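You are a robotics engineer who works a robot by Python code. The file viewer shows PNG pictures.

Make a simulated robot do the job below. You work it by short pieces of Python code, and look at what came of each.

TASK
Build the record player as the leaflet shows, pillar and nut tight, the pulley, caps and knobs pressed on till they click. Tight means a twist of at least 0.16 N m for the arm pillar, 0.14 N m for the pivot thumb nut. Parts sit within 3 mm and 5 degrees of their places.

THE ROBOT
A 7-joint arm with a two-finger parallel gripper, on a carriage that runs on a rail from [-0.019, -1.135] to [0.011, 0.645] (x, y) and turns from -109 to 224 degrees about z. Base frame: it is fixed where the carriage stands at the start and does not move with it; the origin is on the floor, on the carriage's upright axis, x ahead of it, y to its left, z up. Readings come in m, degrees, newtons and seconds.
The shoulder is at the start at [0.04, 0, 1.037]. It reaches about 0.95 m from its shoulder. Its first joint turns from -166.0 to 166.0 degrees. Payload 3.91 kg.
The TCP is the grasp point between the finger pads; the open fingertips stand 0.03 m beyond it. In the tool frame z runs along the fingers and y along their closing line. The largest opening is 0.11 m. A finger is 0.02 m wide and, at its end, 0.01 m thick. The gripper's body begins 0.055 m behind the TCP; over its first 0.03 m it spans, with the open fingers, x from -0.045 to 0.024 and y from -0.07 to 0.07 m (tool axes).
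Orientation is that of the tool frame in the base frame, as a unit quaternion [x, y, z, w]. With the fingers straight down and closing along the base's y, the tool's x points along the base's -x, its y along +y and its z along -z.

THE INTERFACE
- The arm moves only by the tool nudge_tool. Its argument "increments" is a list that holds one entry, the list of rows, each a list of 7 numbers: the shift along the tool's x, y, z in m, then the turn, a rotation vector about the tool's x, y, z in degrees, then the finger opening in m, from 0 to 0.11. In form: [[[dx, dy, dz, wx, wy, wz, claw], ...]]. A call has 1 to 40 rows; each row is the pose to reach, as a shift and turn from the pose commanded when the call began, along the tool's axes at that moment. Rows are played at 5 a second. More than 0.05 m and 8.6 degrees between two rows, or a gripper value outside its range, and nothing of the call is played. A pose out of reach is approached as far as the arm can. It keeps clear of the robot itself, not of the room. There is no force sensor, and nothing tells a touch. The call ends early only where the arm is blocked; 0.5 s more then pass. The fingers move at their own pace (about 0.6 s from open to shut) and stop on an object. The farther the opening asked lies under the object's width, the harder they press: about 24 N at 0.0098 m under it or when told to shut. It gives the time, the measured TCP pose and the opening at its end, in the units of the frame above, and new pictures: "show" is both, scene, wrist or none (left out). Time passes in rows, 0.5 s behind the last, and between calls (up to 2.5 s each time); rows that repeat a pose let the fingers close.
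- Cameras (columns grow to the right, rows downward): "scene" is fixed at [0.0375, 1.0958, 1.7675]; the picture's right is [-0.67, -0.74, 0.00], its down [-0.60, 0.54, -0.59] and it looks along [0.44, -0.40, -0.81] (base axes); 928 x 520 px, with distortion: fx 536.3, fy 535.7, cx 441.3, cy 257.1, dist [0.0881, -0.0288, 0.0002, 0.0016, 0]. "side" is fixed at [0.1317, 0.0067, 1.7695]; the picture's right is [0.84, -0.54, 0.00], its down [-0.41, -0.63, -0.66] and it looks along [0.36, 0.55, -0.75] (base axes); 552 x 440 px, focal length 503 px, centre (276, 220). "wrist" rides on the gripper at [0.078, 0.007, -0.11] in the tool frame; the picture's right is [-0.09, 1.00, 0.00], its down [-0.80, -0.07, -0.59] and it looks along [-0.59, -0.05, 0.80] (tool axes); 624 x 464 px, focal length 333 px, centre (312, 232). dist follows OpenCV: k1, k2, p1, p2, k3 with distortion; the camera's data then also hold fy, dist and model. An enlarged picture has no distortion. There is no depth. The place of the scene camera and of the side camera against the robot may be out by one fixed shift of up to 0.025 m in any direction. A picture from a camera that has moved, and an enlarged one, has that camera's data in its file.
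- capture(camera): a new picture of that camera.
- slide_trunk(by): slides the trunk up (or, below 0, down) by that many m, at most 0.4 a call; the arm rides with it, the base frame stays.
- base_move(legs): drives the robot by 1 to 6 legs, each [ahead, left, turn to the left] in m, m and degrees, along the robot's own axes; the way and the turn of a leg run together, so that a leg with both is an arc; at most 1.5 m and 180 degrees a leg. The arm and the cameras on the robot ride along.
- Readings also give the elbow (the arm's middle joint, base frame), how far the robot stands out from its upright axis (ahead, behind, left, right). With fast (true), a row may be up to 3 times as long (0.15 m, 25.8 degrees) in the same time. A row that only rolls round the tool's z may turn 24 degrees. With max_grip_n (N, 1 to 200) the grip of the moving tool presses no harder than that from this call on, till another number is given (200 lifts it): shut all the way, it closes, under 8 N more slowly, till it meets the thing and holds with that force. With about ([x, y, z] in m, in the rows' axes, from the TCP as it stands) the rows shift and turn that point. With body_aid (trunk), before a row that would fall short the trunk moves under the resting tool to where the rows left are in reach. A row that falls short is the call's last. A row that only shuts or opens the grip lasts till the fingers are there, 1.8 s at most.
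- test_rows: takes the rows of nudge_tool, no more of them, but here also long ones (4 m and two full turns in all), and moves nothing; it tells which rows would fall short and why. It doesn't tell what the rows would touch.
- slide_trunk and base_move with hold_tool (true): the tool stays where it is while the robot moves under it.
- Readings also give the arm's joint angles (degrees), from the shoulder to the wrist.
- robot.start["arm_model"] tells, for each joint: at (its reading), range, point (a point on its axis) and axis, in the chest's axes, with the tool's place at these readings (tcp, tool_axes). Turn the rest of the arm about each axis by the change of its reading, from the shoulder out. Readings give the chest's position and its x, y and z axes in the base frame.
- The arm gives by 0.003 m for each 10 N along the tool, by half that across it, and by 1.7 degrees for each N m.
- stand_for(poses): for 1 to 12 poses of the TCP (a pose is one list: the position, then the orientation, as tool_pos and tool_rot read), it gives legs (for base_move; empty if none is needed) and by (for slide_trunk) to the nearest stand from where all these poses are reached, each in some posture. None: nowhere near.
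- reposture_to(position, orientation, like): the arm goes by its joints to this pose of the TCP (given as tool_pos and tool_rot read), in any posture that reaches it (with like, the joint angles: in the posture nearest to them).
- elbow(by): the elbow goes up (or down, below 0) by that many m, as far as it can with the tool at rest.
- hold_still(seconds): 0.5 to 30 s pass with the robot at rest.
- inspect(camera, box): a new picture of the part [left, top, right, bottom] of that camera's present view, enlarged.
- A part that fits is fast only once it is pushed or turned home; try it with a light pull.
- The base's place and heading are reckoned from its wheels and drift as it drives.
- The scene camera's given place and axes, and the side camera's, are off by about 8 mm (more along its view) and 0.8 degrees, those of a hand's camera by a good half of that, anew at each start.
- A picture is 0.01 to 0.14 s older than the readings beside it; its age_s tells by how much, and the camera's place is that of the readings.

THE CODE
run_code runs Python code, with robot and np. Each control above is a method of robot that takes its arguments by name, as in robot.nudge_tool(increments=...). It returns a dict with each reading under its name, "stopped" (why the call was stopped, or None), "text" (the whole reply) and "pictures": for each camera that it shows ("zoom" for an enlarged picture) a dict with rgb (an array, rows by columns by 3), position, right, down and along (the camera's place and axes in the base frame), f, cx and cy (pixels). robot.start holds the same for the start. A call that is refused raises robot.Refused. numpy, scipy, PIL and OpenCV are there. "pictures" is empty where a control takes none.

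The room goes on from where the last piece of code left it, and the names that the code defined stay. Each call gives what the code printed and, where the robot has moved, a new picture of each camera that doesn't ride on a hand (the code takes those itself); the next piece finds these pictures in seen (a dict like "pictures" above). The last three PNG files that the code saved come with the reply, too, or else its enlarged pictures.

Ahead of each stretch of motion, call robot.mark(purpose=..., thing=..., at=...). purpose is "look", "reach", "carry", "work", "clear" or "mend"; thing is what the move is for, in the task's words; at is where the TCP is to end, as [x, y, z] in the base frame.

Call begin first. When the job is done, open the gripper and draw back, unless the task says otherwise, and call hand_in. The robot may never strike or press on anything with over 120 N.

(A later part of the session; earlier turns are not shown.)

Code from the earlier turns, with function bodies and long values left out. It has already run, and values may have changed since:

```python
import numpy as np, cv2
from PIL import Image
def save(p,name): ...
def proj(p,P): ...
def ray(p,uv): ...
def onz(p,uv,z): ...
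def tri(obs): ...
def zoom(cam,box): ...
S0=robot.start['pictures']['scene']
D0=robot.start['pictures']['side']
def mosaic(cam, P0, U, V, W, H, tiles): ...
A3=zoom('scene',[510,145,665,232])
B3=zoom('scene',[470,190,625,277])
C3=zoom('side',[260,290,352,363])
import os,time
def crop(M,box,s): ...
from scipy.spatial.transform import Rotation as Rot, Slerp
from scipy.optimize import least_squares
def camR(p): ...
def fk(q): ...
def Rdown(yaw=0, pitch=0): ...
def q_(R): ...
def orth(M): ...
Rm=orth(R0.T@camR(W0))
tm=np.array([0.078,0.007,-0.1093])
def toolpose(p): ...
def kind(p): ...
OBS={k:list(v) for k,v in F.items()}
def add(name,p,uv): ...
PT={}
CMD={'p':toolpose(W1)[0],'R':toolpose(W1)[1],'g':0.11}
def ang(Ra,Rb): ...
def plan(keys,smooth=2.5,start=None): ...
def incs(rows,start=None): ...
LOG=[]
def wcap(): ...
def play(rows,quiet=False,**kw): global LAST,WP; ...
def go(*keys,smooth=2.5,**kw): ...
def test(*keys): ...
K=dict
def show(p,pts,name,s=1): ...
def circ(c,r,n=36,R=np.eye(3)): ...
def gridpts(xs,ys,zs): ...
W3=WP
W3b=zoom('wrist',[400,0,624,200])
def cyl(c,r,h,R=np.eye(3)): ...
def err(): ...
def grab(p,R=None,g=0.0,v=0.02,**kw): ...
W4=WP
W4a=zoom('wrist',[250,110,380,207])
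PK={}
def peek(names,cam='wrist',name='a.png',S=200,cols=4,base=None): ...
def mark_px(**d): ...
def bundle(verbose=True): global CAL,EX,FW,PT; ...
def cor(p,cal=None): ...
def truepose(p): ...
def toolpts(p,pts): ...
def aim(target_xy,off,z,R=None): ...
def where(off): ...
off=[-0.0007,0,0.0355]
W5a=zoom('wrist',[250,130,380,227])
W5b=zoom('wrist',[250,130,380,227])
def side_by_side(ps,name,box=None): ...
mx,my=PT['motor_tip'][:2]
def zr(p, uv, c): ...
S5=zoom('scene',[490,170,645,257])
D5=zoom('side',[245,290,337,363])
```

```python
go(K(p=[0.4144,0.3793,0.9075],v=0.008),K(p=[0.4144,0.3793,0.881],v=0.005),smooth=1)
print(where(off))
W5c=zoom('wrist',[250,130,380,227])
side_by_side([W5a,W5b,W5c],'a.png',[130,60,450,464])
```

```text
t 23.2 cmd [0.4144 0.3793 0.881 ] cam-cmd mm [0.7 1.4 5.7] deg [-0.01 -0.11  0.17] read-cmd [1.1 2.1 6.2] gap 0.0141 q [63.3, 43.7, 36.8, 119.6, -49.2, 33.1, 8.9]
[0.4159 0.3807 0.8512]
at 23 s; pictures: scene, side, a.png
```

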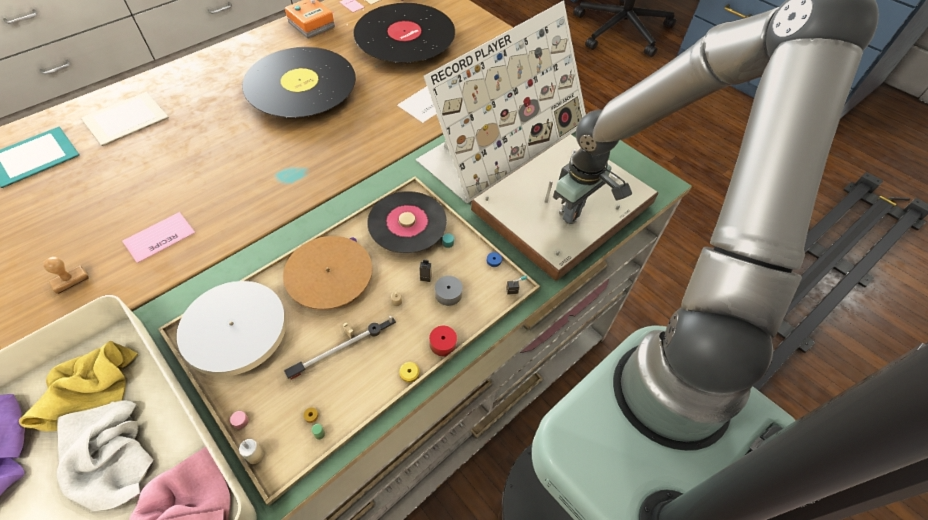

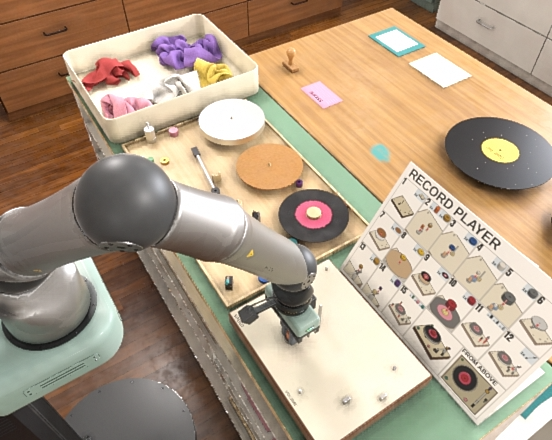

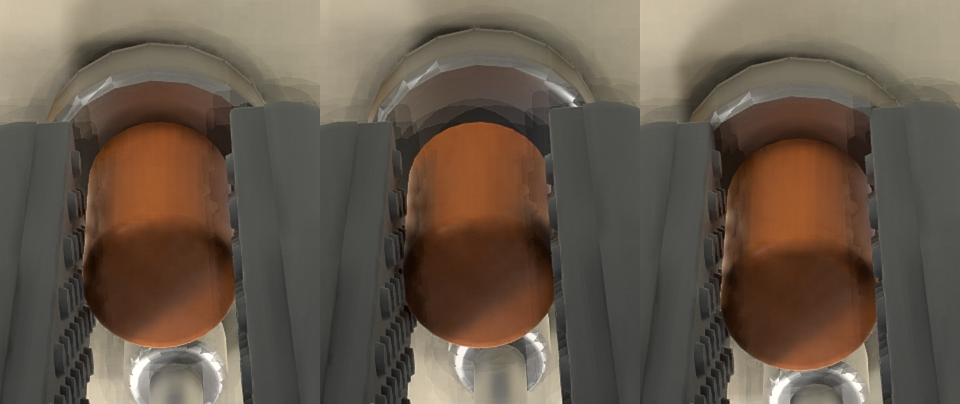

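```python
D6=zoom('side',[245,290,337,363])
ims=[]
for D,zb in ((C3,None),(D5,0.8595),(D6,0.8557)):
    show(D,[(circ([mx,my-.0003,zb],.00725,24),(0,0,255))] if zb else [],'t.png',s=5)
    u,v=proj(cor(D),[mx,my,0.856])[0]*5
    ims.append(np.array(Image.open('t.png').crop((int(u-250),int(v-300),int(u+250),int(v+250)))))
Image.fromarray(np.hstack(ims)).save('a.png'); os.remove('t.png')
for p in (W5a,W5c): 
    print(truepose(p)[0])
print([zr(W5a,(291,182),np.array([mx,my]))(r) for r in (0.007,0.00725)])
```

```text
[0.4151 0.3816 0.893 ]
[0.4151 0.3807 0.8867]
[np.float64(0.8570060176057401), np.float64(0.8575198727082741)]
at 23 s; pictures: a.png
```

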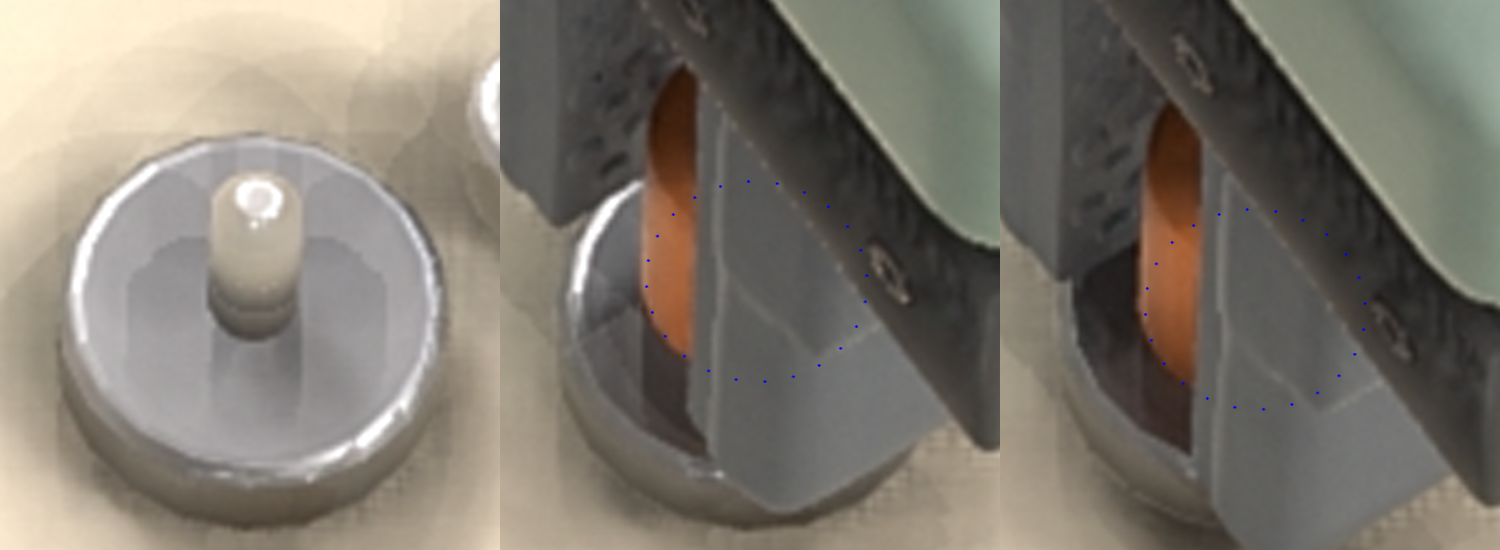

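```python
go(K(p=[0.4144,0.3793,0.8904],v=0.005),smooth=1)
W5d=zoom('wrist',[250,130,380,227])
side_by_side([W5c,W5d],'a.png',[130,60,450,464])
def shift(a,b,box,m=25):
    A=cv2.cvtColor(a['rgb'],cv2.COLOR_RGB2GRAY).astype(np.float32); B=cv2.cvtColor(b['rgb'],cv2.COLOR_RGB2GRAY).astype(np.float32)
    x0,y0,x1,y1=box; X0,Y0=max(0,x0-m),max(0,y0-m)
    r=cv2.matchTemplate(B[Y0:y1+m,X0:x1+m],A[y0:y1,x0:x1],cv2.TM_CCOEFF_NORMED)
    j,i=np.unravel_index(r.argmax(),r.shape)
    def sp(a,b,c): return 0.5*(a-c)/(a-2*b+c)
    di=sp(*r[j,i-1:i+2]) if 0<i<r.shape[1]-1 else 0; dj=sp(*r[j-1:j+2,i]) if 0<j<r.shape[0]-1 else 0
    return np.round([X0+i+di-x0,Y0+j+dj-y0,r.max()],2)
print('boss',shift(W5c,W5d,[210,105,360,160]),'pulley',shift(W5c,W5d,[240,185,340,225]))
```

```text
t 24.1 cmd [0.4144 0.3793 0.8904] cam-cmd mm [ 1.2  1.5 -1.6] deg [ 0.28 -0.19  0.28] read-cmd [ 0.3  1.8 -0.5] gap 0.014 q [63.8, 43.3, 37.2, 119.8, -48.7, 33.2, 8.2]
boss [ 6.72 -4.76  0.98] pulley [-0.33 -3.66  0.93]
at 24 s; pictures: scene, side, a.png
```

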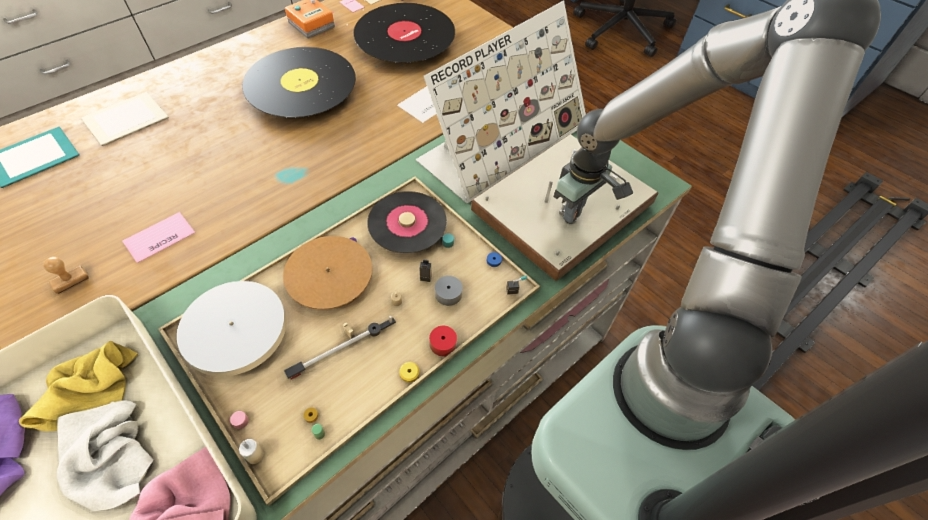

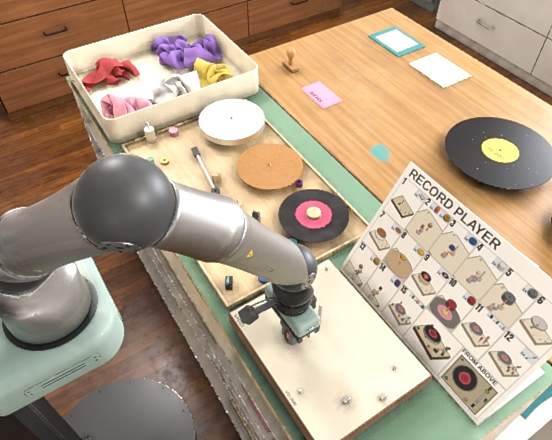

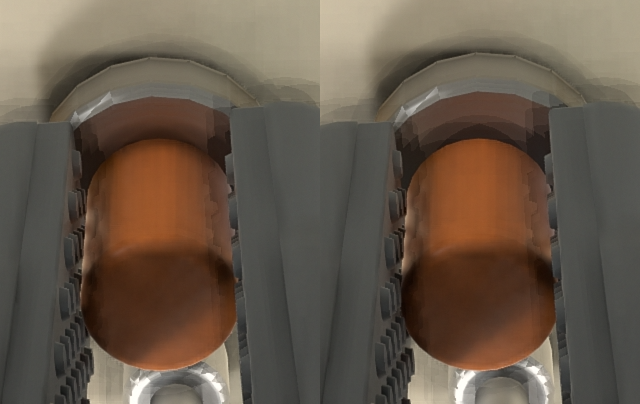

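```python
go(K(p=[0.4144,0.3797,0.916],v=0.012),K(p=[0.4144,0.3797,0.903],v=0.01),K(p=[0.4144,0.3797,0.882],v=0.004),K(hold=3),smooth=1)
W5e=zoom('wrist',[250,130,380,227])
print('boss',shift(W5c,W5e,[210,105,360,160]))
go(K(p=[0.4144,0.3797,0.8900],v=0.003),smooth=1)
W5f=zoom('wrist',[250,130,380,227])
print('boss',shift(W5e,W5f,[210,105,360,160]))
side_by_side([W5c,W5e,W5f],'a.png',[130,60,450,464])
```

```text
t 26.8 cmd [0.4144 0.3797 0.882 ] cam-cmd mm [0.4 1.2 5.5] deg [ 0.02 -0.15  0.18] read-cmd [1.1 0.6 5.4] gap 0.014 q [62.8, 43.3, 36.2, 119.7, -48.4, 32.8, 8.2]
boss [0.45 0.28 0.99]
t 27.9 cmd [0.4144 0.3797 0.89  ] cam-cmd mm [1.7 1.1 0.2] deg [ 0.16 -0.11  0.06] read-cmd [0.8 0.6 0.6] gap 0.014 q [63.2, 43.0, 36.6, 119.7, -47.8, 33.1, 7.8]
boss [  5.8  -12.69   0.97]
at 28 s; pictures: scene, side, a.png
```

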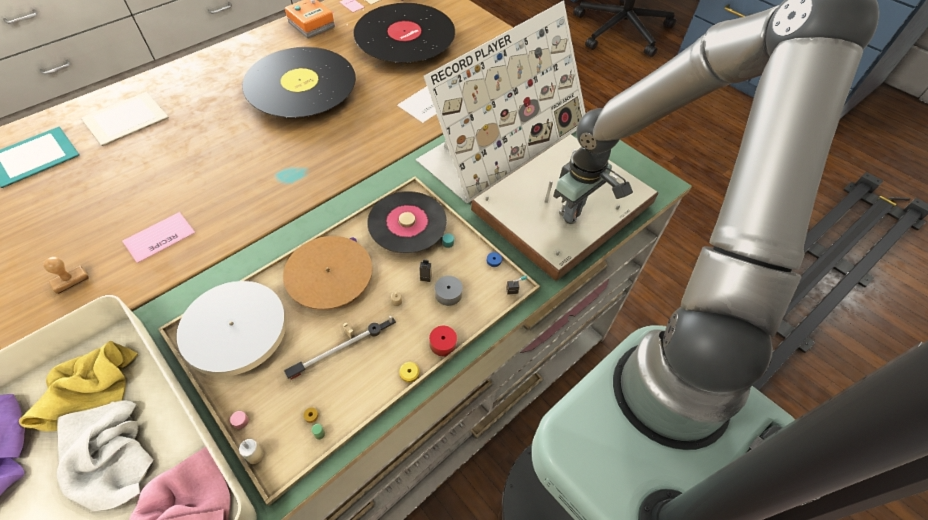

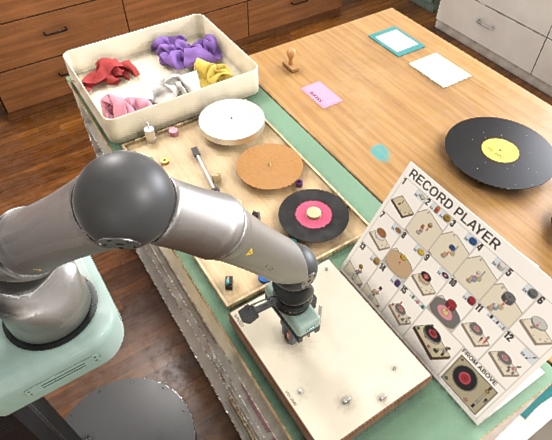

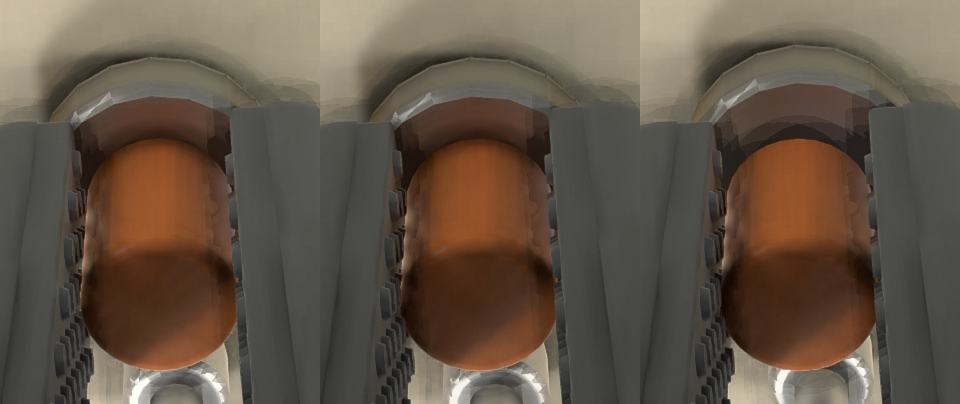

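```python
go(K(p=[0.4144,0.3797,0.916],v=0.012),K(p=[0.4144,0.3797,0.903],v=0.01),K(p=[0.4144,0.3797,0.882],v=0.004),K(hold=2),smooth=1)
W5g=zoom('wrist',[250,130,380,227])
go(K(hold=2),K(p=[0.4144,0.3797,0.895],v=0.003),smooth=1,max_grip_n=2)
W5h=zoom('wrist',[250,130,380,227])
print('boss',shift(W5g,W5h,[210,105,360,160],40))
side_by_side([W5g,W5h],'a.png',[130,60,450,464])
```

```text
t 30.4 cmd [0.4144 0.3797 0.882 ] cam-cmd mm [0.4 0.4 5. ] deg [ 0.01 -0.18  0.05] read-cmd [1.  2.1 5. ] gap 0.014 q [63.2, 43.5, 36.6, 119.8, -49.1, 32.7, 8.9]
t 32.5 cmd [0.4144 0.3797 0.895 ] cam-cmd mm [ 1.  -0.1 -1.2] deg [ 0.07 -0.17  0.06] read-cmd [-0.   1.   0.1] gap 0.0145 q [64.0, 42.6, 37.5, 119.9, -47.9, 33.5, 7.8]
boss [  4.99 -27.76   0.92]
at 32 s; pictures: scene, side, a.png
```

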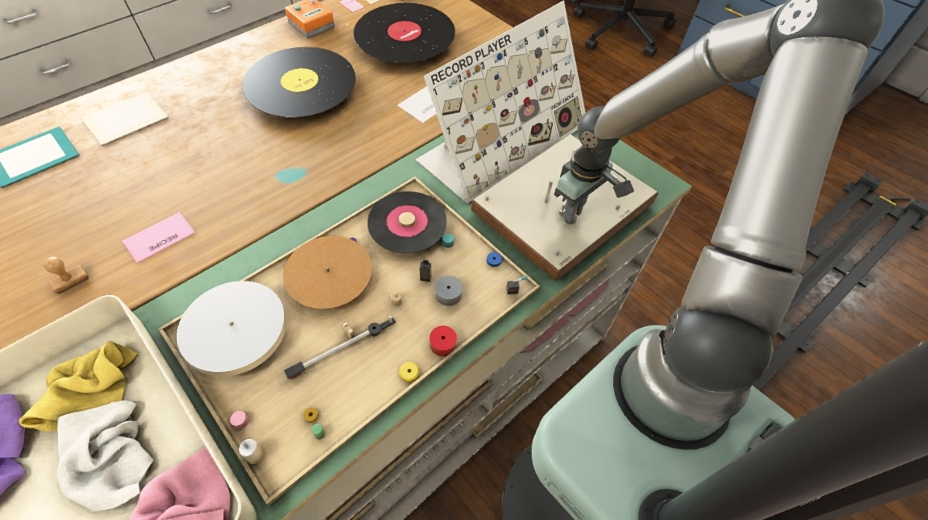

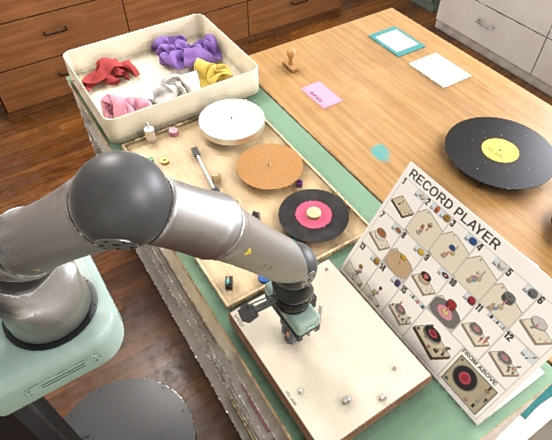

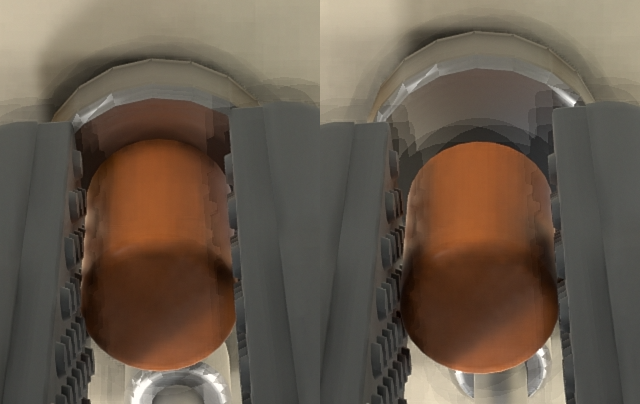

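```python
go(K(p=[0.4144,0.3800,0.8895],v=0.005),K(g=0.024,hold=1.5),K(p=[0.4148,0.3800,0.9165],v=0.015),smooth=1,max_grip_n=200)
W6=WP; W6a=zoom('wrist',[250,110,380,207]); D7=zoom('side',[245,290,337,363]); S7=zoom('scene',[490,170,645,257])
go(K(g=0.0,hold=2),K(p=[0.4148,0.3800,0.894],v=0.004),K(hold=1),smooth=1)
W7=WP; W7a=zoom('wrist',[250,110,380,207]); D8=zoom('side',[245,290,337,363]); S8=zoom('scene',[490,170,645,257])
side_by_side([W6a,W7a],'a.png',[130,60,450,464])
def cmpz(ps,P,name,half=50,s=5):
    ims=[]
    for D in ps:
        u,v=np.round(proj(cor(D),P)[0]).astype(int)
        ims.append(np.array(Image.fromarray(D['rgb']).crop((u-half,v-half,u+half,v+half)).resize((2*half*s,2*half*s),Image.BICUBIC)))
    Image.fromarray(np.hstack(ims)).save(name)
cmpz([D7,D8,S7,S8],[mx,my,0.862],'b.png',s=4)
```

```text
t 34.0 cmd [0.4148 0.38   0.9165] cam-cmd mm [2.2 0.2 0.1] deg [ 0.12 -0.36  0.15] read-cmd [ 2.1 -1.6 -1. ] gap 0.0243 q [65.6, 40.4, 39.8, 119.7, -44.9, 35.7, 5.3]
t 36.3 cmd [0.4148 0.38   0.894 ] cam-cmd mm [ 1.5  1.  13.9] deg [ 0.03 -0.1   0.22] read-cmd [ 2.2  1.8 14.8] gap 0.0001 q [65.3, 41.9, 39.5, 119.5, -46.9, 35.5, 6.8]
at 36 s; pictures: scene, side, a.png, b.png
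```

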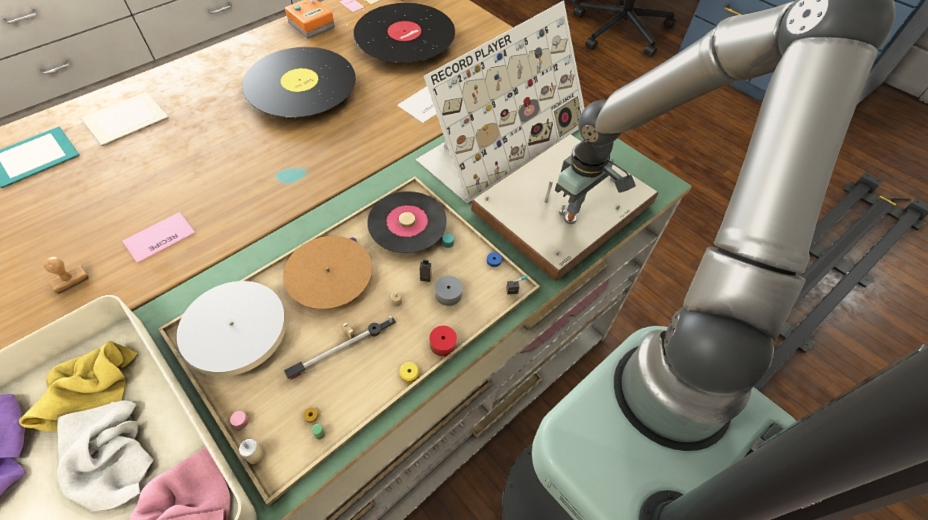

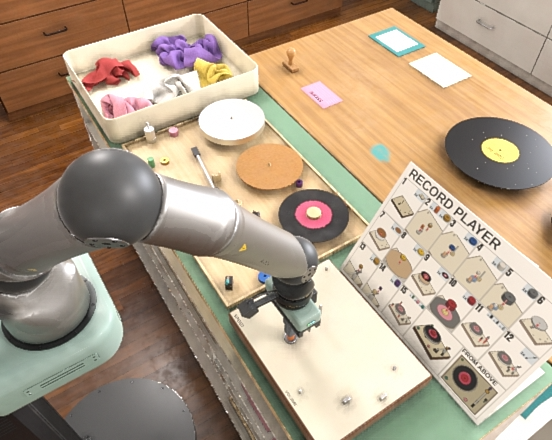

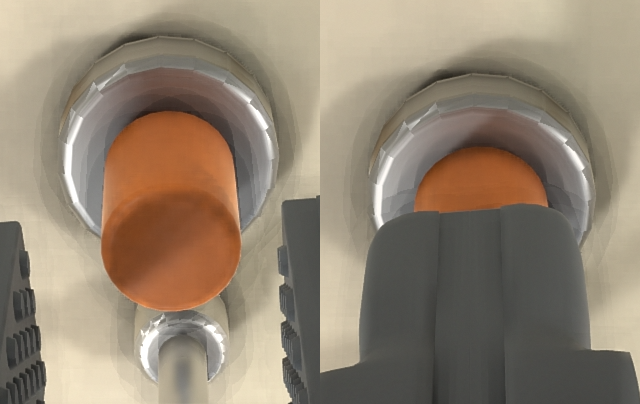

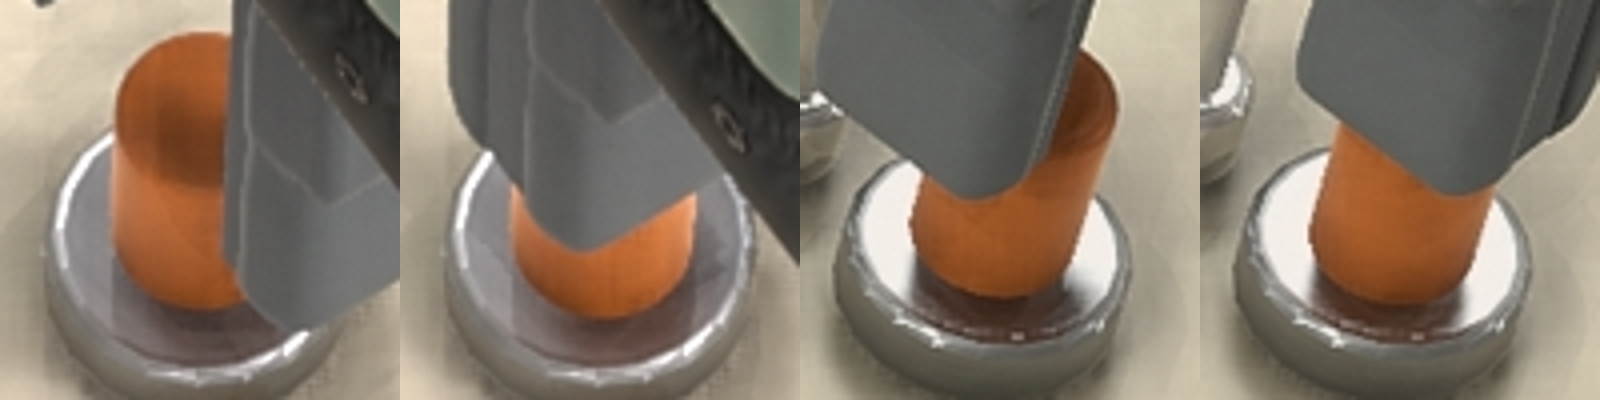

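```python
go(K(p=[0.4148,0.3800,0.914],v=0.008),smooth=1)
D9=zoom('side',[245,290,337,363]); S9=zoom('scene',[490,170,645,257])
cmpz([D7,D8,D9,D6],[mx,my,0.862],'a.png',s=4); cmpz([S7,S8,S9],[mx,my,0.862],'b.png',s=4)
```

```text
t 37.4 cmd [0.4148 0.38   0.914 ] cam-cmd mm [ 1.9  0.6 -0.7] deg [ 0.02 -0.26  0.17] read-cmd [1.7 1.6 1. ] gap 0.0001 q [65.8, 40.8, 40.2, 119.8, -45.7, 35.8, 6.1]
at 37 s; pictures: scene, side, a.png, b.png
```

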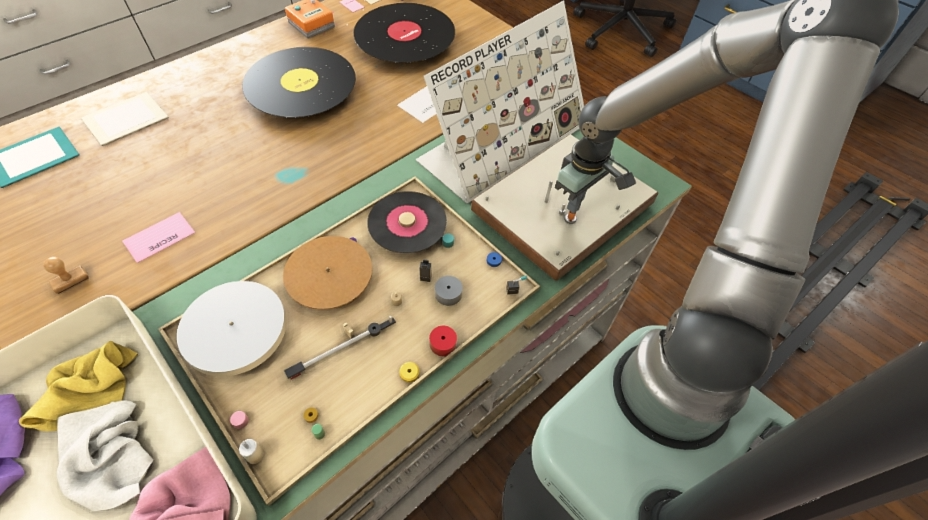

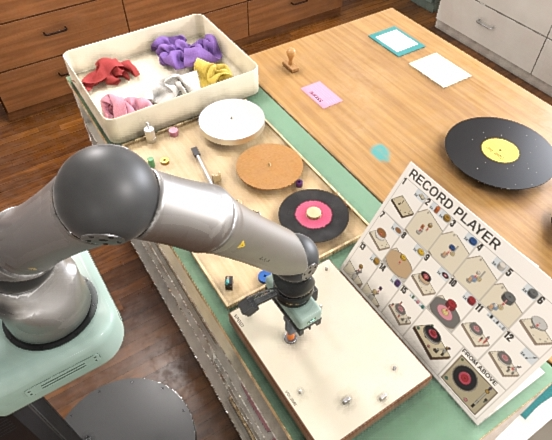

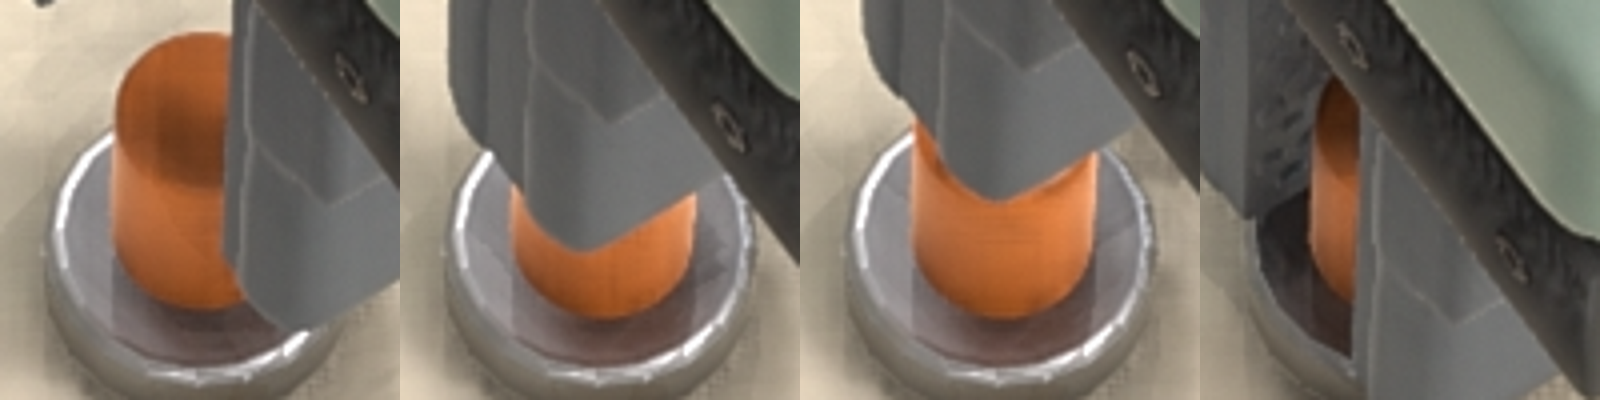

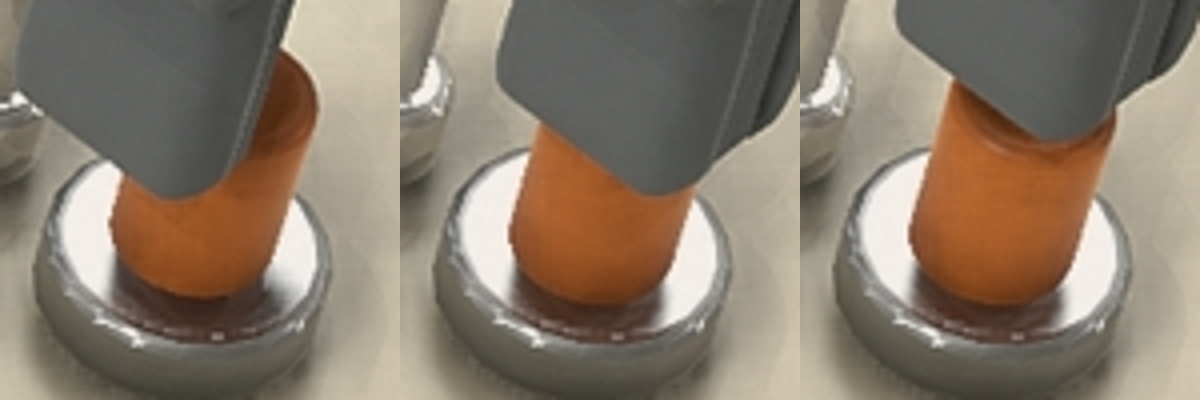

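```python
go(K(g=0.024,hold=1.5),K(p=[0.4146,0.3798,0.896],v=0.012),smooth=1)
play([(CMD['p'],CMD['R'],0.0)],max_grip_n=2)
W8a=zoom('wrist',[250,110,380,207])
go(K(p=[0.4146,0.3798,0.903],v=0.003),smooth=1)
W8b=zoom('wrist',[250,110,380,207]); D10=zoom('side',[245,290,337,363])
side_by_side([W8a,W8b],'a.png',[130,60,450,464]); cmpz([D9,D10],[mx,my,0.862],'b.png',s=4)
```

```text
t 38.8 cmd [0.4146 0.3798 0.896 ] cam-cmd mm [ 1.7 -0.8 -0.8] deg [ 0.13 -0.27  0.15] read-cmd [ 1.7 -1.   0.5] gap 0.0242 q [64.1, 42.7, 37.6, 119.7, -47.8, 33.6, 7.5]
t 44.0 cmd [0.4146 0.3798 0.896 ] cam-cmd mm [ 0.6  1.8 -1.7] deg [ 0.17 -0.04  0.16] read-cmd [1.  1.  0.4] gap 0.0148 q [63.8, 42.6, 37.5, 119.8, -47.7, 33.8, 7.6]
t 46.4 cmd [0.4146 0.3798 0.903 ] cam-cmd mm [-0.6 -0.6 -1. ] deg [ 0.03 -0.    0.26] read-cmd [ 1.3  0.2 -0.5] gap 0.0149 q [64.4, 41.8, 38.2, 120.0, -46.9, 34.4, 6.9]
at 48 s; pictures: scene, side, a.png, b.png
```

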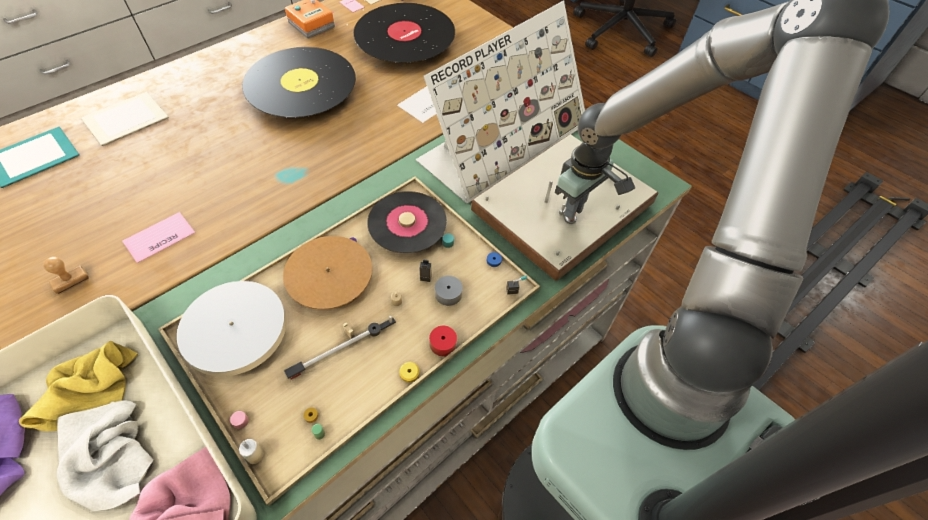

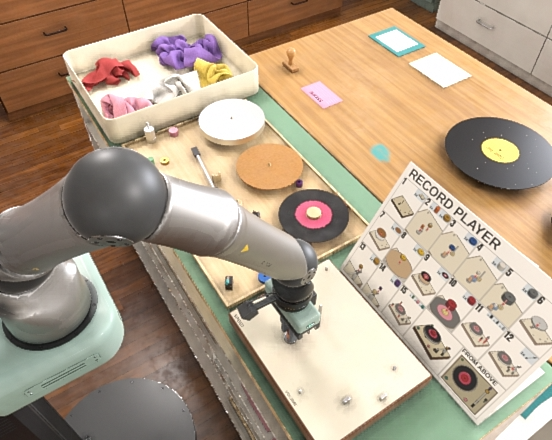

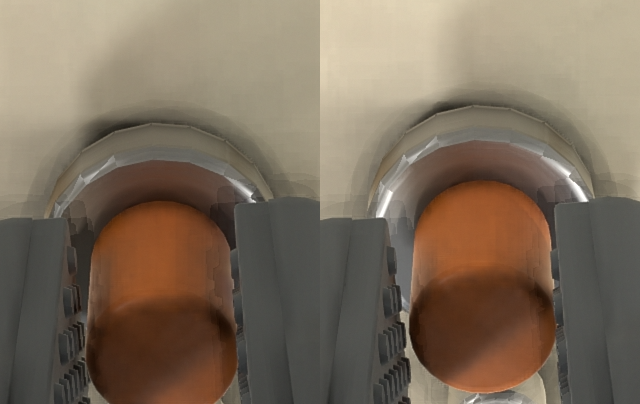

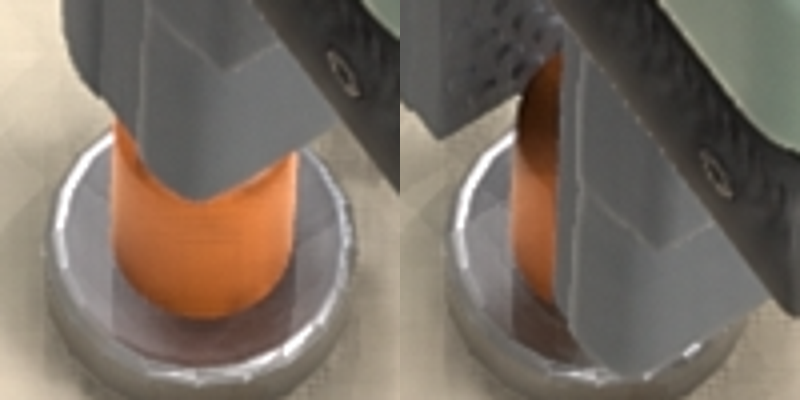

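```python
L=LOG
d=np.array([l[3].T@(l[4]-l[2]) for l in L]); print('read-cam (tool frame) mean',d.mean(0)*1000,'sd',d.std(0)*1000,len(d))
d=np.array([np.degrees(Rot.from_matrix(l[3].T@l[5]).as_rotvec()) for l in L]); print('rot',d.mean(0),d.std(0))
def fit_bias(L):
    def res(x):
        Rb=Rot.from_rotvec(x[3:]).as_matrix(); c=np.array([0.45,0.6,0.9]); out=[]
        for p,R,t,Rc,tr,Rr in L:
            pp=Rb@(p-c)+c+x[:3]
            out+=[(t-pp)/.0007,(tr-pp)/.0009,Rot.from_matrix(Rc@(Rb@R).T).as_rotvec()/.0015,Rot.from_matrix(Rr@(Rb@R).T).as_rotvec()/.003]
        return np.concatenate(out)
    s=least_squares(res,np.zeros(6),x_scale=1e-3,loss='soft_l1'); return s.x
free=[l for l in L[1:] if abs(l[2][2]-l[0][2])<0.003]
xb=fit_bias(free); print(xb*1000)
Rb=Rot.from_rotvec(xb[3:]).as_matrix(); c0=np.array([0.45,0.6,0.9])
for l in [L[0]]+free: print(np.round((l[2]-(Rb@(l[0]-c0)+c0+xb[:3]))*1000,1),np.round((l[4]-(Rb@(l[0]-c0)+c0+xb[:3]))*1000,1))
```

```text
read-cam (tool frame) mean [ 0.0083  0.1504 -0.5213] sd [0.9907 0.8483 0.9167] 19
rot [-0.0413  0.036  -0.0954] [0.0927 0.0573 0.0625]
[ 0.4794  0.8931 -0.0664  1.617  -2.7181  2.6964]
[-0.7  1.7 -2.4] [-0.2  1.9 -0.7]
[ 0.6 -0.1 -0.5] [-0.6 -0.3  0.1]
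[-0.1 -0.2  0.9] [-2.4  0.4  1.3]
[ 0.1  0.8 -0.9] [0.6 0.1 0.2]
[-0.3  0.2 -1. ] [-0.8  0.9  0.3]
[-0.3  0.3  0.3] [-0.6  0.8 -0.7]
[ 0.1  0.7 -1.1] [-0.8  1.   0. ]
[0.6 0.3 0.7] [-0.3 -0.2  1.1]
[-0.  -0.9 -0.7] [-1.1  0.2  0.6]
[ 1.2 -0.5  0.6] [ 1.1 -2.4 -0.5]
[ 0.9 -0.2 -0.1] [0.7 0.8 1.5]
[ 0.6 -1.7 -0.3] [ 0.6 -1.8  1. ]
[-0.5  1.  -1.1] [-0.1  0.2  0.9]
[-1.6 -1.4 -0.5] [ 0.2 -0.6  0. ]
at 48 s; pictures: none, as the robot has not moved
```

```python
def unbias(p,R): return Rb@(p-c0)+c0+xb[:3], Rb@R
CMD['p'],CMD['R']=unbias(CMD['p'],CMD['R'])
LOG=[(*unbias(l[0],l[1]),*l[2:]) for l in LOG]
OVR={}
def blend(raw,pc,Rc,w=0.75):
    t,R=toolpose(raw)
    t=w*pc+(1-w)*t; R=Rot.from_rotvec(w*Rot.from_matrix(Rc@R.T).as_rotvec()).as_matrix()@R
    OVR[tuple(raw['position'])]=(t+R@tm,R@Rm)
def ovr(p):
    o=OVR.get(tuple(p['position']))
    if o is not None: p['position']=o[0].copy(); p['right'],p['down'],p['along']=o[1].T.copy()
    return p
def zoom(cam,box):
    return ovr(robot.inspect(camera=cam,box=[int(b) for b in box])['pictures']['zoom'])
blend(W3,*LOG[1][:2]); blend(W4,*LOG[3][:2])
for k in OBS:
    for p,_ in OBS[k]: ovr(p)
ovr(W3); ovr(W4); ovr(W4a)
PICS=[]
def play(rows,quiet=False,free=True,**kw):
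    global LAST,WP
    for i in range(0,len(rows),40):
        part=rows[i:i+40]
        r=robot.nudge_tool(increments=incs(part),**kw); LAST=r
        CMD.update(p=part[-1][0].copy(),R=part[-1][1].copy(),g=part[-1][2])
        if r['stopped']: print('STOPPED',r['text']); break
    WP=wcap(); t,R=toolpose(WP)
    Rr=Rot.from_quat(r['tool_rot']).as_matrix()
    LOG.append((CMD['p'].copy(),CMD['R'].copy(),t,R,np.array(r['tool_pos']),Rr))
    if free and np.linalg.norm(t-CMD['p'])<0.003 and ang(R,CMD['R'])<0.5: blend(WP,CMD['p'],CMD['R']); ovr(WP)
    PICS.append(WP)
    if not quiet: print('t',r['t'],'cmd',CMD['p'],'cam-cmd',np.round((t-CMD['p'])*1000,1),'deg',np.round(np.degrees(Rot.from_matrix(R@CMD['R'].T).as_rotvec()),2),'read-cmd',np.round((np.array(r['tool_pos'])-CMD['p'])*1000,1),'gap',r['finger_gap'],'q',np.round(r['joint angles']).astype(int))
    return r
SIG=[.0005,.001]
add('motor_foot',A3,(371,430)); add('motor_foot',C3,(183,284))
bundle(['gold','blue','gray','spindle_tip','spindle_base','idler_tip','motor_tip','motor_foot','platter'])
show(W3b,[(cyl(PT['gold'],0.012,0.010),(0,0,255)),(circ(PT['gold'],0.0037,12),(0,0,255)),(cyl(PT['green'],0.009,0.028),(255,0,0))],'a.png')
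```

```text
wrist cal [-0.0006  0.0013 -0.0037 -0.0129  0.0088 -0.0006] cost 24.0 finger 5.1 max pic corr [0.3 0.6 0.6 0.4 0.6 0.9]
spindle_tip [0.485  0.3798 0.9118] sd [0.7 0.6 0.9] maxres 0.2 3
spindle_base [0.4849 0.3794 0.8477] sd [0.9 0.7 1.1] maxres 0.4 2
idler_tip [0.4404 0.3801 0.877 ] sd [0.8 0.5 0.9] maxres 1.6 4
motor_tip [0.4158 0.3802 0.8695] sd [0.8 0.7 1. ] maxres 0.7 3
blue [0.4667 0.5555 0.8144] sd [0.7 0.5 0.9] maxres 0.6 4
gray [0.469  0.6845 0.8302] sd [0.7 0.5 1. ] maxres 0.6 3
gold [0.4413 1.0348 0.8141] sd [0.8 0.6 0.7] maxres 0.9 4
platter [0.6684 1.0507 0.851 ] sd [0.9 0.7 0.8] maxres 0.9 4
motor_foot [0.4158 0.3797 0.8555] sd [0.8 0.7 1. ] maxres 0.2 2
at 48 s; pictures: a.png
```

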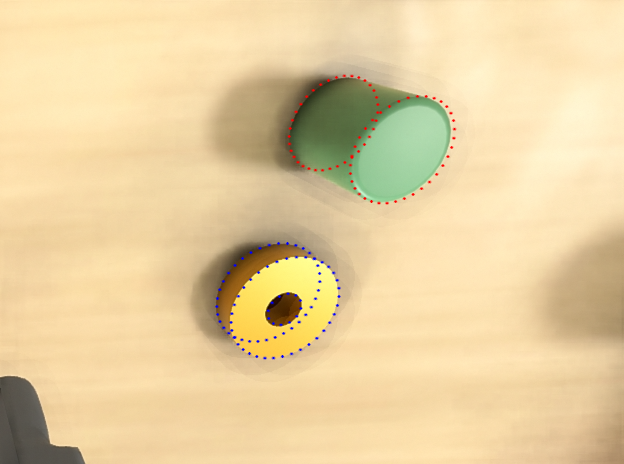

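```python
R0d=Rdown()
robot.mark(purpose='clear',thing='motor pulley',at=[0.416,0.381,0.94])
go(K(g=0.038,hold=1),K(p=CMD['p']+[0,0,0.035],v=0.03),smooth=1.5,max_grip_n=200,quiet=True)
robot.mark(purpose='reach',thing='brass bush',at=[0.441,1.035,0.8365])
gx,gy=PT['gold'][:2]
rows=plan([K(p=[0.42,0.45,0.95],R=R0d),K(p=[gx,gy-0.06,0.92]),K(p=[gx,gy,0.885]),K(p=[gx,gy,0.8365],v=0.018)])
play(rows+[(rows[-1][0],R0d,0.0)])
robot.mark(purpose='carry',thing='brass bush',at=[0.485,0.380,0.881])
sx,sy=PT['spindle_tip'][:2]
go(K(p=[gx,gy,0.875],v=0.025),K(p=[gx+.005,gy-0.09,0.955]),K(p=[sx,sy+0.05,0.975]),K(p=[sx,sy,0.965],v=0.03))
W9=WP; W9a=zoom('wrist',[240,110,380,214])
def held(p,off,r,h,rh=None,extra=[],name='a.png',s=1):
    t,R=truepose(p); c=t+R@np.array(off); Rz=R@np.diag([-1,1,-1])
    pts=[(cyl(c,r,h,Rz),(0,0,255))]+([(circ(c,rh,12,Rz),(0,0,255))] if rh else [])
    show(p,pts+[(np.array(list(PT.values())),(255,0,0))]+extra,name,s)
held(W9a,[0,0,0.0225],0.012,0.01,0.0038,s=1.5)
peek(['spindle_tip','spindle_base','idler_tip','speed_pin','vol_pin','lamp_pin','stud','tab_rest'],name='b.png')
```

```text
t 55.4 cmd [0.4413 1.0348 0.8365] cam-cmd [-0.6 -0.4 -0.8] deg [-0.2  0.   0.1] read-cmd [-2.3 -1.1  0.5] gap 0.0228 q [-24  61  35  90 -46  44  79]
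t 60.5 cmd [0.485  0.3798 0.965 ] cam-cmd [ 1.8 -0.6  0.1] deg [-0.06 -0.01  0.12] read-cmd [ 1.3 -0.9  0.1] gap 0.0228 q [ 62  42  44 107 -39  48   3]
at 61 s; pictures: scene, side, a.png, b.png
```

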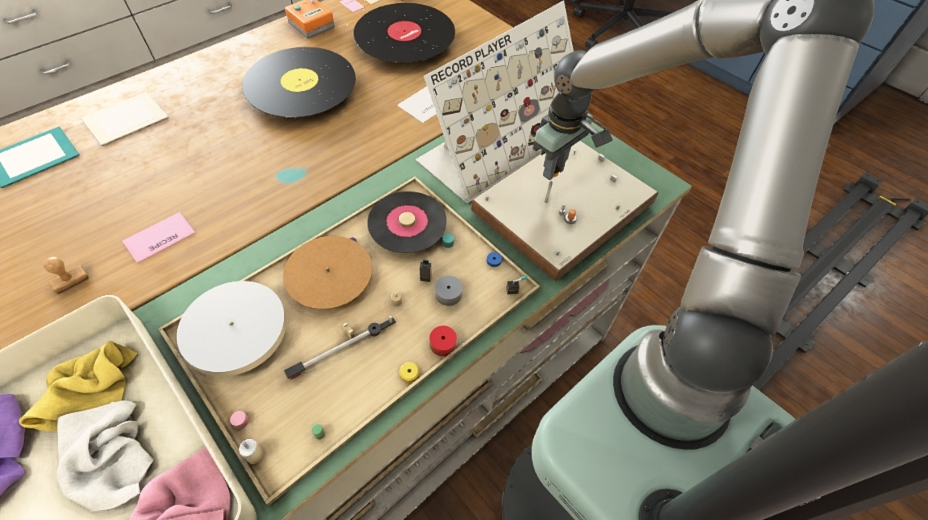

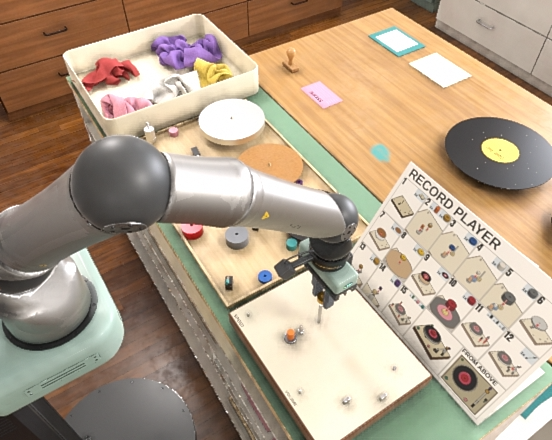

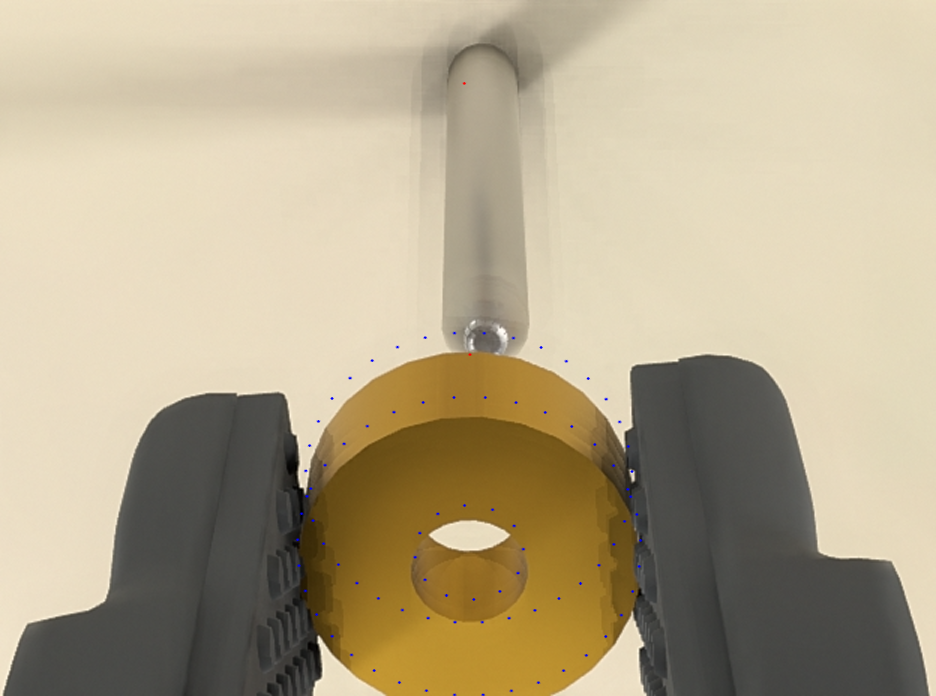

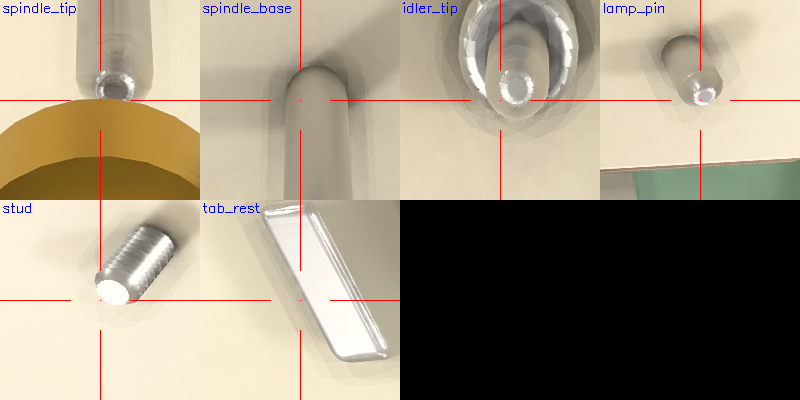

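```python
mark_px(spindle_tip=(115,89),idler_tip=(516,89),lamp_pin=(705,96),stud=(113,292),tab_rest=(320,288))
SIG=[.0006,.001]
bundle(['spindle_tip','idler_tip','lamp_pin','stud','tab_rest'])
def intool(p,uv,zt):
    t,R=truepose(p); q=cor(p); d=R.T@ray(q,uv); o=R.T@(q['position']-t); return o+d*(zt-o[2])/d[2]
print('true-cmd',(truepose(W9)[0]-CMD['p'])*1000)
o=intool(W9a,(470/1.5,571/1.5),0.0225); print(o, where([o[0],o[1],0.0325]), 'tip ray',onz(cor(PK['spindle_tip'][0]),(115+PK['spindle_tip'][1],89+PK['spindle_tip'][2]),PT['spindle_tip'][2]))
```

```text
wrist cal [-0.0007  0.0016 -0.0034 -0.0114  0.0091 -0.0001] cost 26.6 finger 5.0 max pic corr [0.8 1.1 0.5 0.4 0.7 0.7]
spindle_tip [0.4846 0.3805 0.9115] sd [0.7 0.6 0.9] maxres 0.6 4
idler_tip [0.44   0.3808 0.8767] sd [0.7 0.5 0.9] maxres 1.3 5
stud [0.5433 0.2198 0.8595] sd [0.9 0.9 1.2] maxres 1.0 4
lamp_pin [0.5755 0.4748 0.8588] sd [0.8 0.6 1. ] maxres 1.2 4
tab_rest [0.4287 0.2201 0.8605] sd [0.8 0.8 1.1] maxres 0.8 4
true-cmd [ 0.5899 -0.8778  0.5284]
[-0.0015 -0.      0.0225] [0.4872 0.3789 0.933 ] tip ray [0.4846 0.3805 0.9115]
at 61 s; pictures: none, as the robot has not moved
```

```python
def zoom_at(cam,P,base=None):
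    base=base or (WP if cam=='wrist' else S0 if cam=='scene' else D0)
    h,w=base['rgb'].shape[:2]; bw,bh=np.ceil(w/6),np.ceil(h/6); u,v=proj(cor(base),P)[0]
    x0=int(np.clip(u-bw/2,0,w-bw)); y0=int(np.clip(v-bh/2,0,h-bh))
    return zoom(cam,[x0,y0,x0+bw,y0+bh])
def fixed_view(P,pts,name='a.png',half=70,s=4,cams=('side','scene')):
    ims=[]; out=[]
    for cam in cams:
        z=zoom_at(cam,P); out.append(z); show(z,pts,'t.png',s=s); u,v=proj(cor(z),P)[0]*s
        ims.append(np.array(Image.open('t.png').crop((int(u-half*s),int(v-half*s),int(u+half*s),int(v+half*s)))))
    os.remove('t.png'); Image.fromarray(np.hstack(ims)).save(name); return out
c=where([-0.0015,0,0.0225])
_=fixed_view(c-[0,0,.008],[(cyl(c,.012,.01),(0,0,255)),(PT['spindle_tip'],(255,0,0))])
```

```text
at 61 s; pictures: a.png
```

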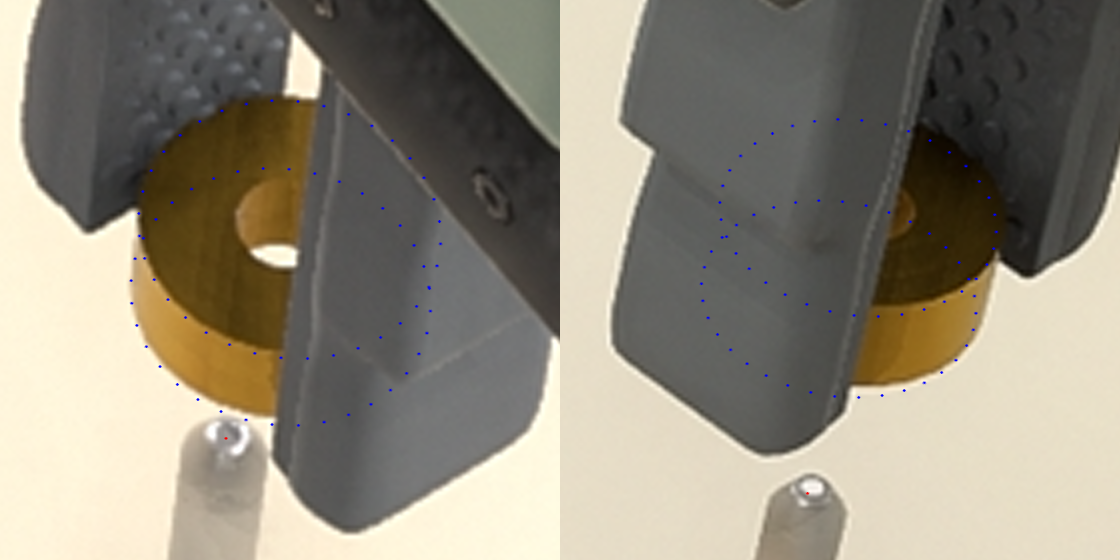

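```python
def zerr(): return 0.55*(LOG[-1][2][2]-LOG[-1][0][2])+0.45*(LOG[-1][4][2]-LOG[-1][0][2])
off=[-0.001,0,0.0316]
p=aim(PT['spindle_tip'],off,0.9115+0.0316+0.004); print(p)
go(K(p=p,v=0.012),K(p=p-[0,0,0.009],v=0.004),smooth=1.5)
Wt=zoom('wrist',[240,110,380,214]); save(Wt,'a.png')
if zerr()<0.0018:
    go(K(p=[p[0],p[1],0.8795],v=0.012),smooth=1.5)
    Wt2=zoom('wrist',[240,110,380,214]); side_by_side([Wt,Wt2],'a.png')
```

```text
[0.483  0.3814 0.9466]
t 62.1 cmd [0.483  0.3814 0.9376] cam-cmd [ 0.6 -0.2  1.4] deg [-0.27 -0.08  0.19] read-cmd [0.5 1.  2.8] gap 0.0228 q [ 60  44  42 108 -42  44   5]
at 62 s; pictures: scene, side, a.png
```

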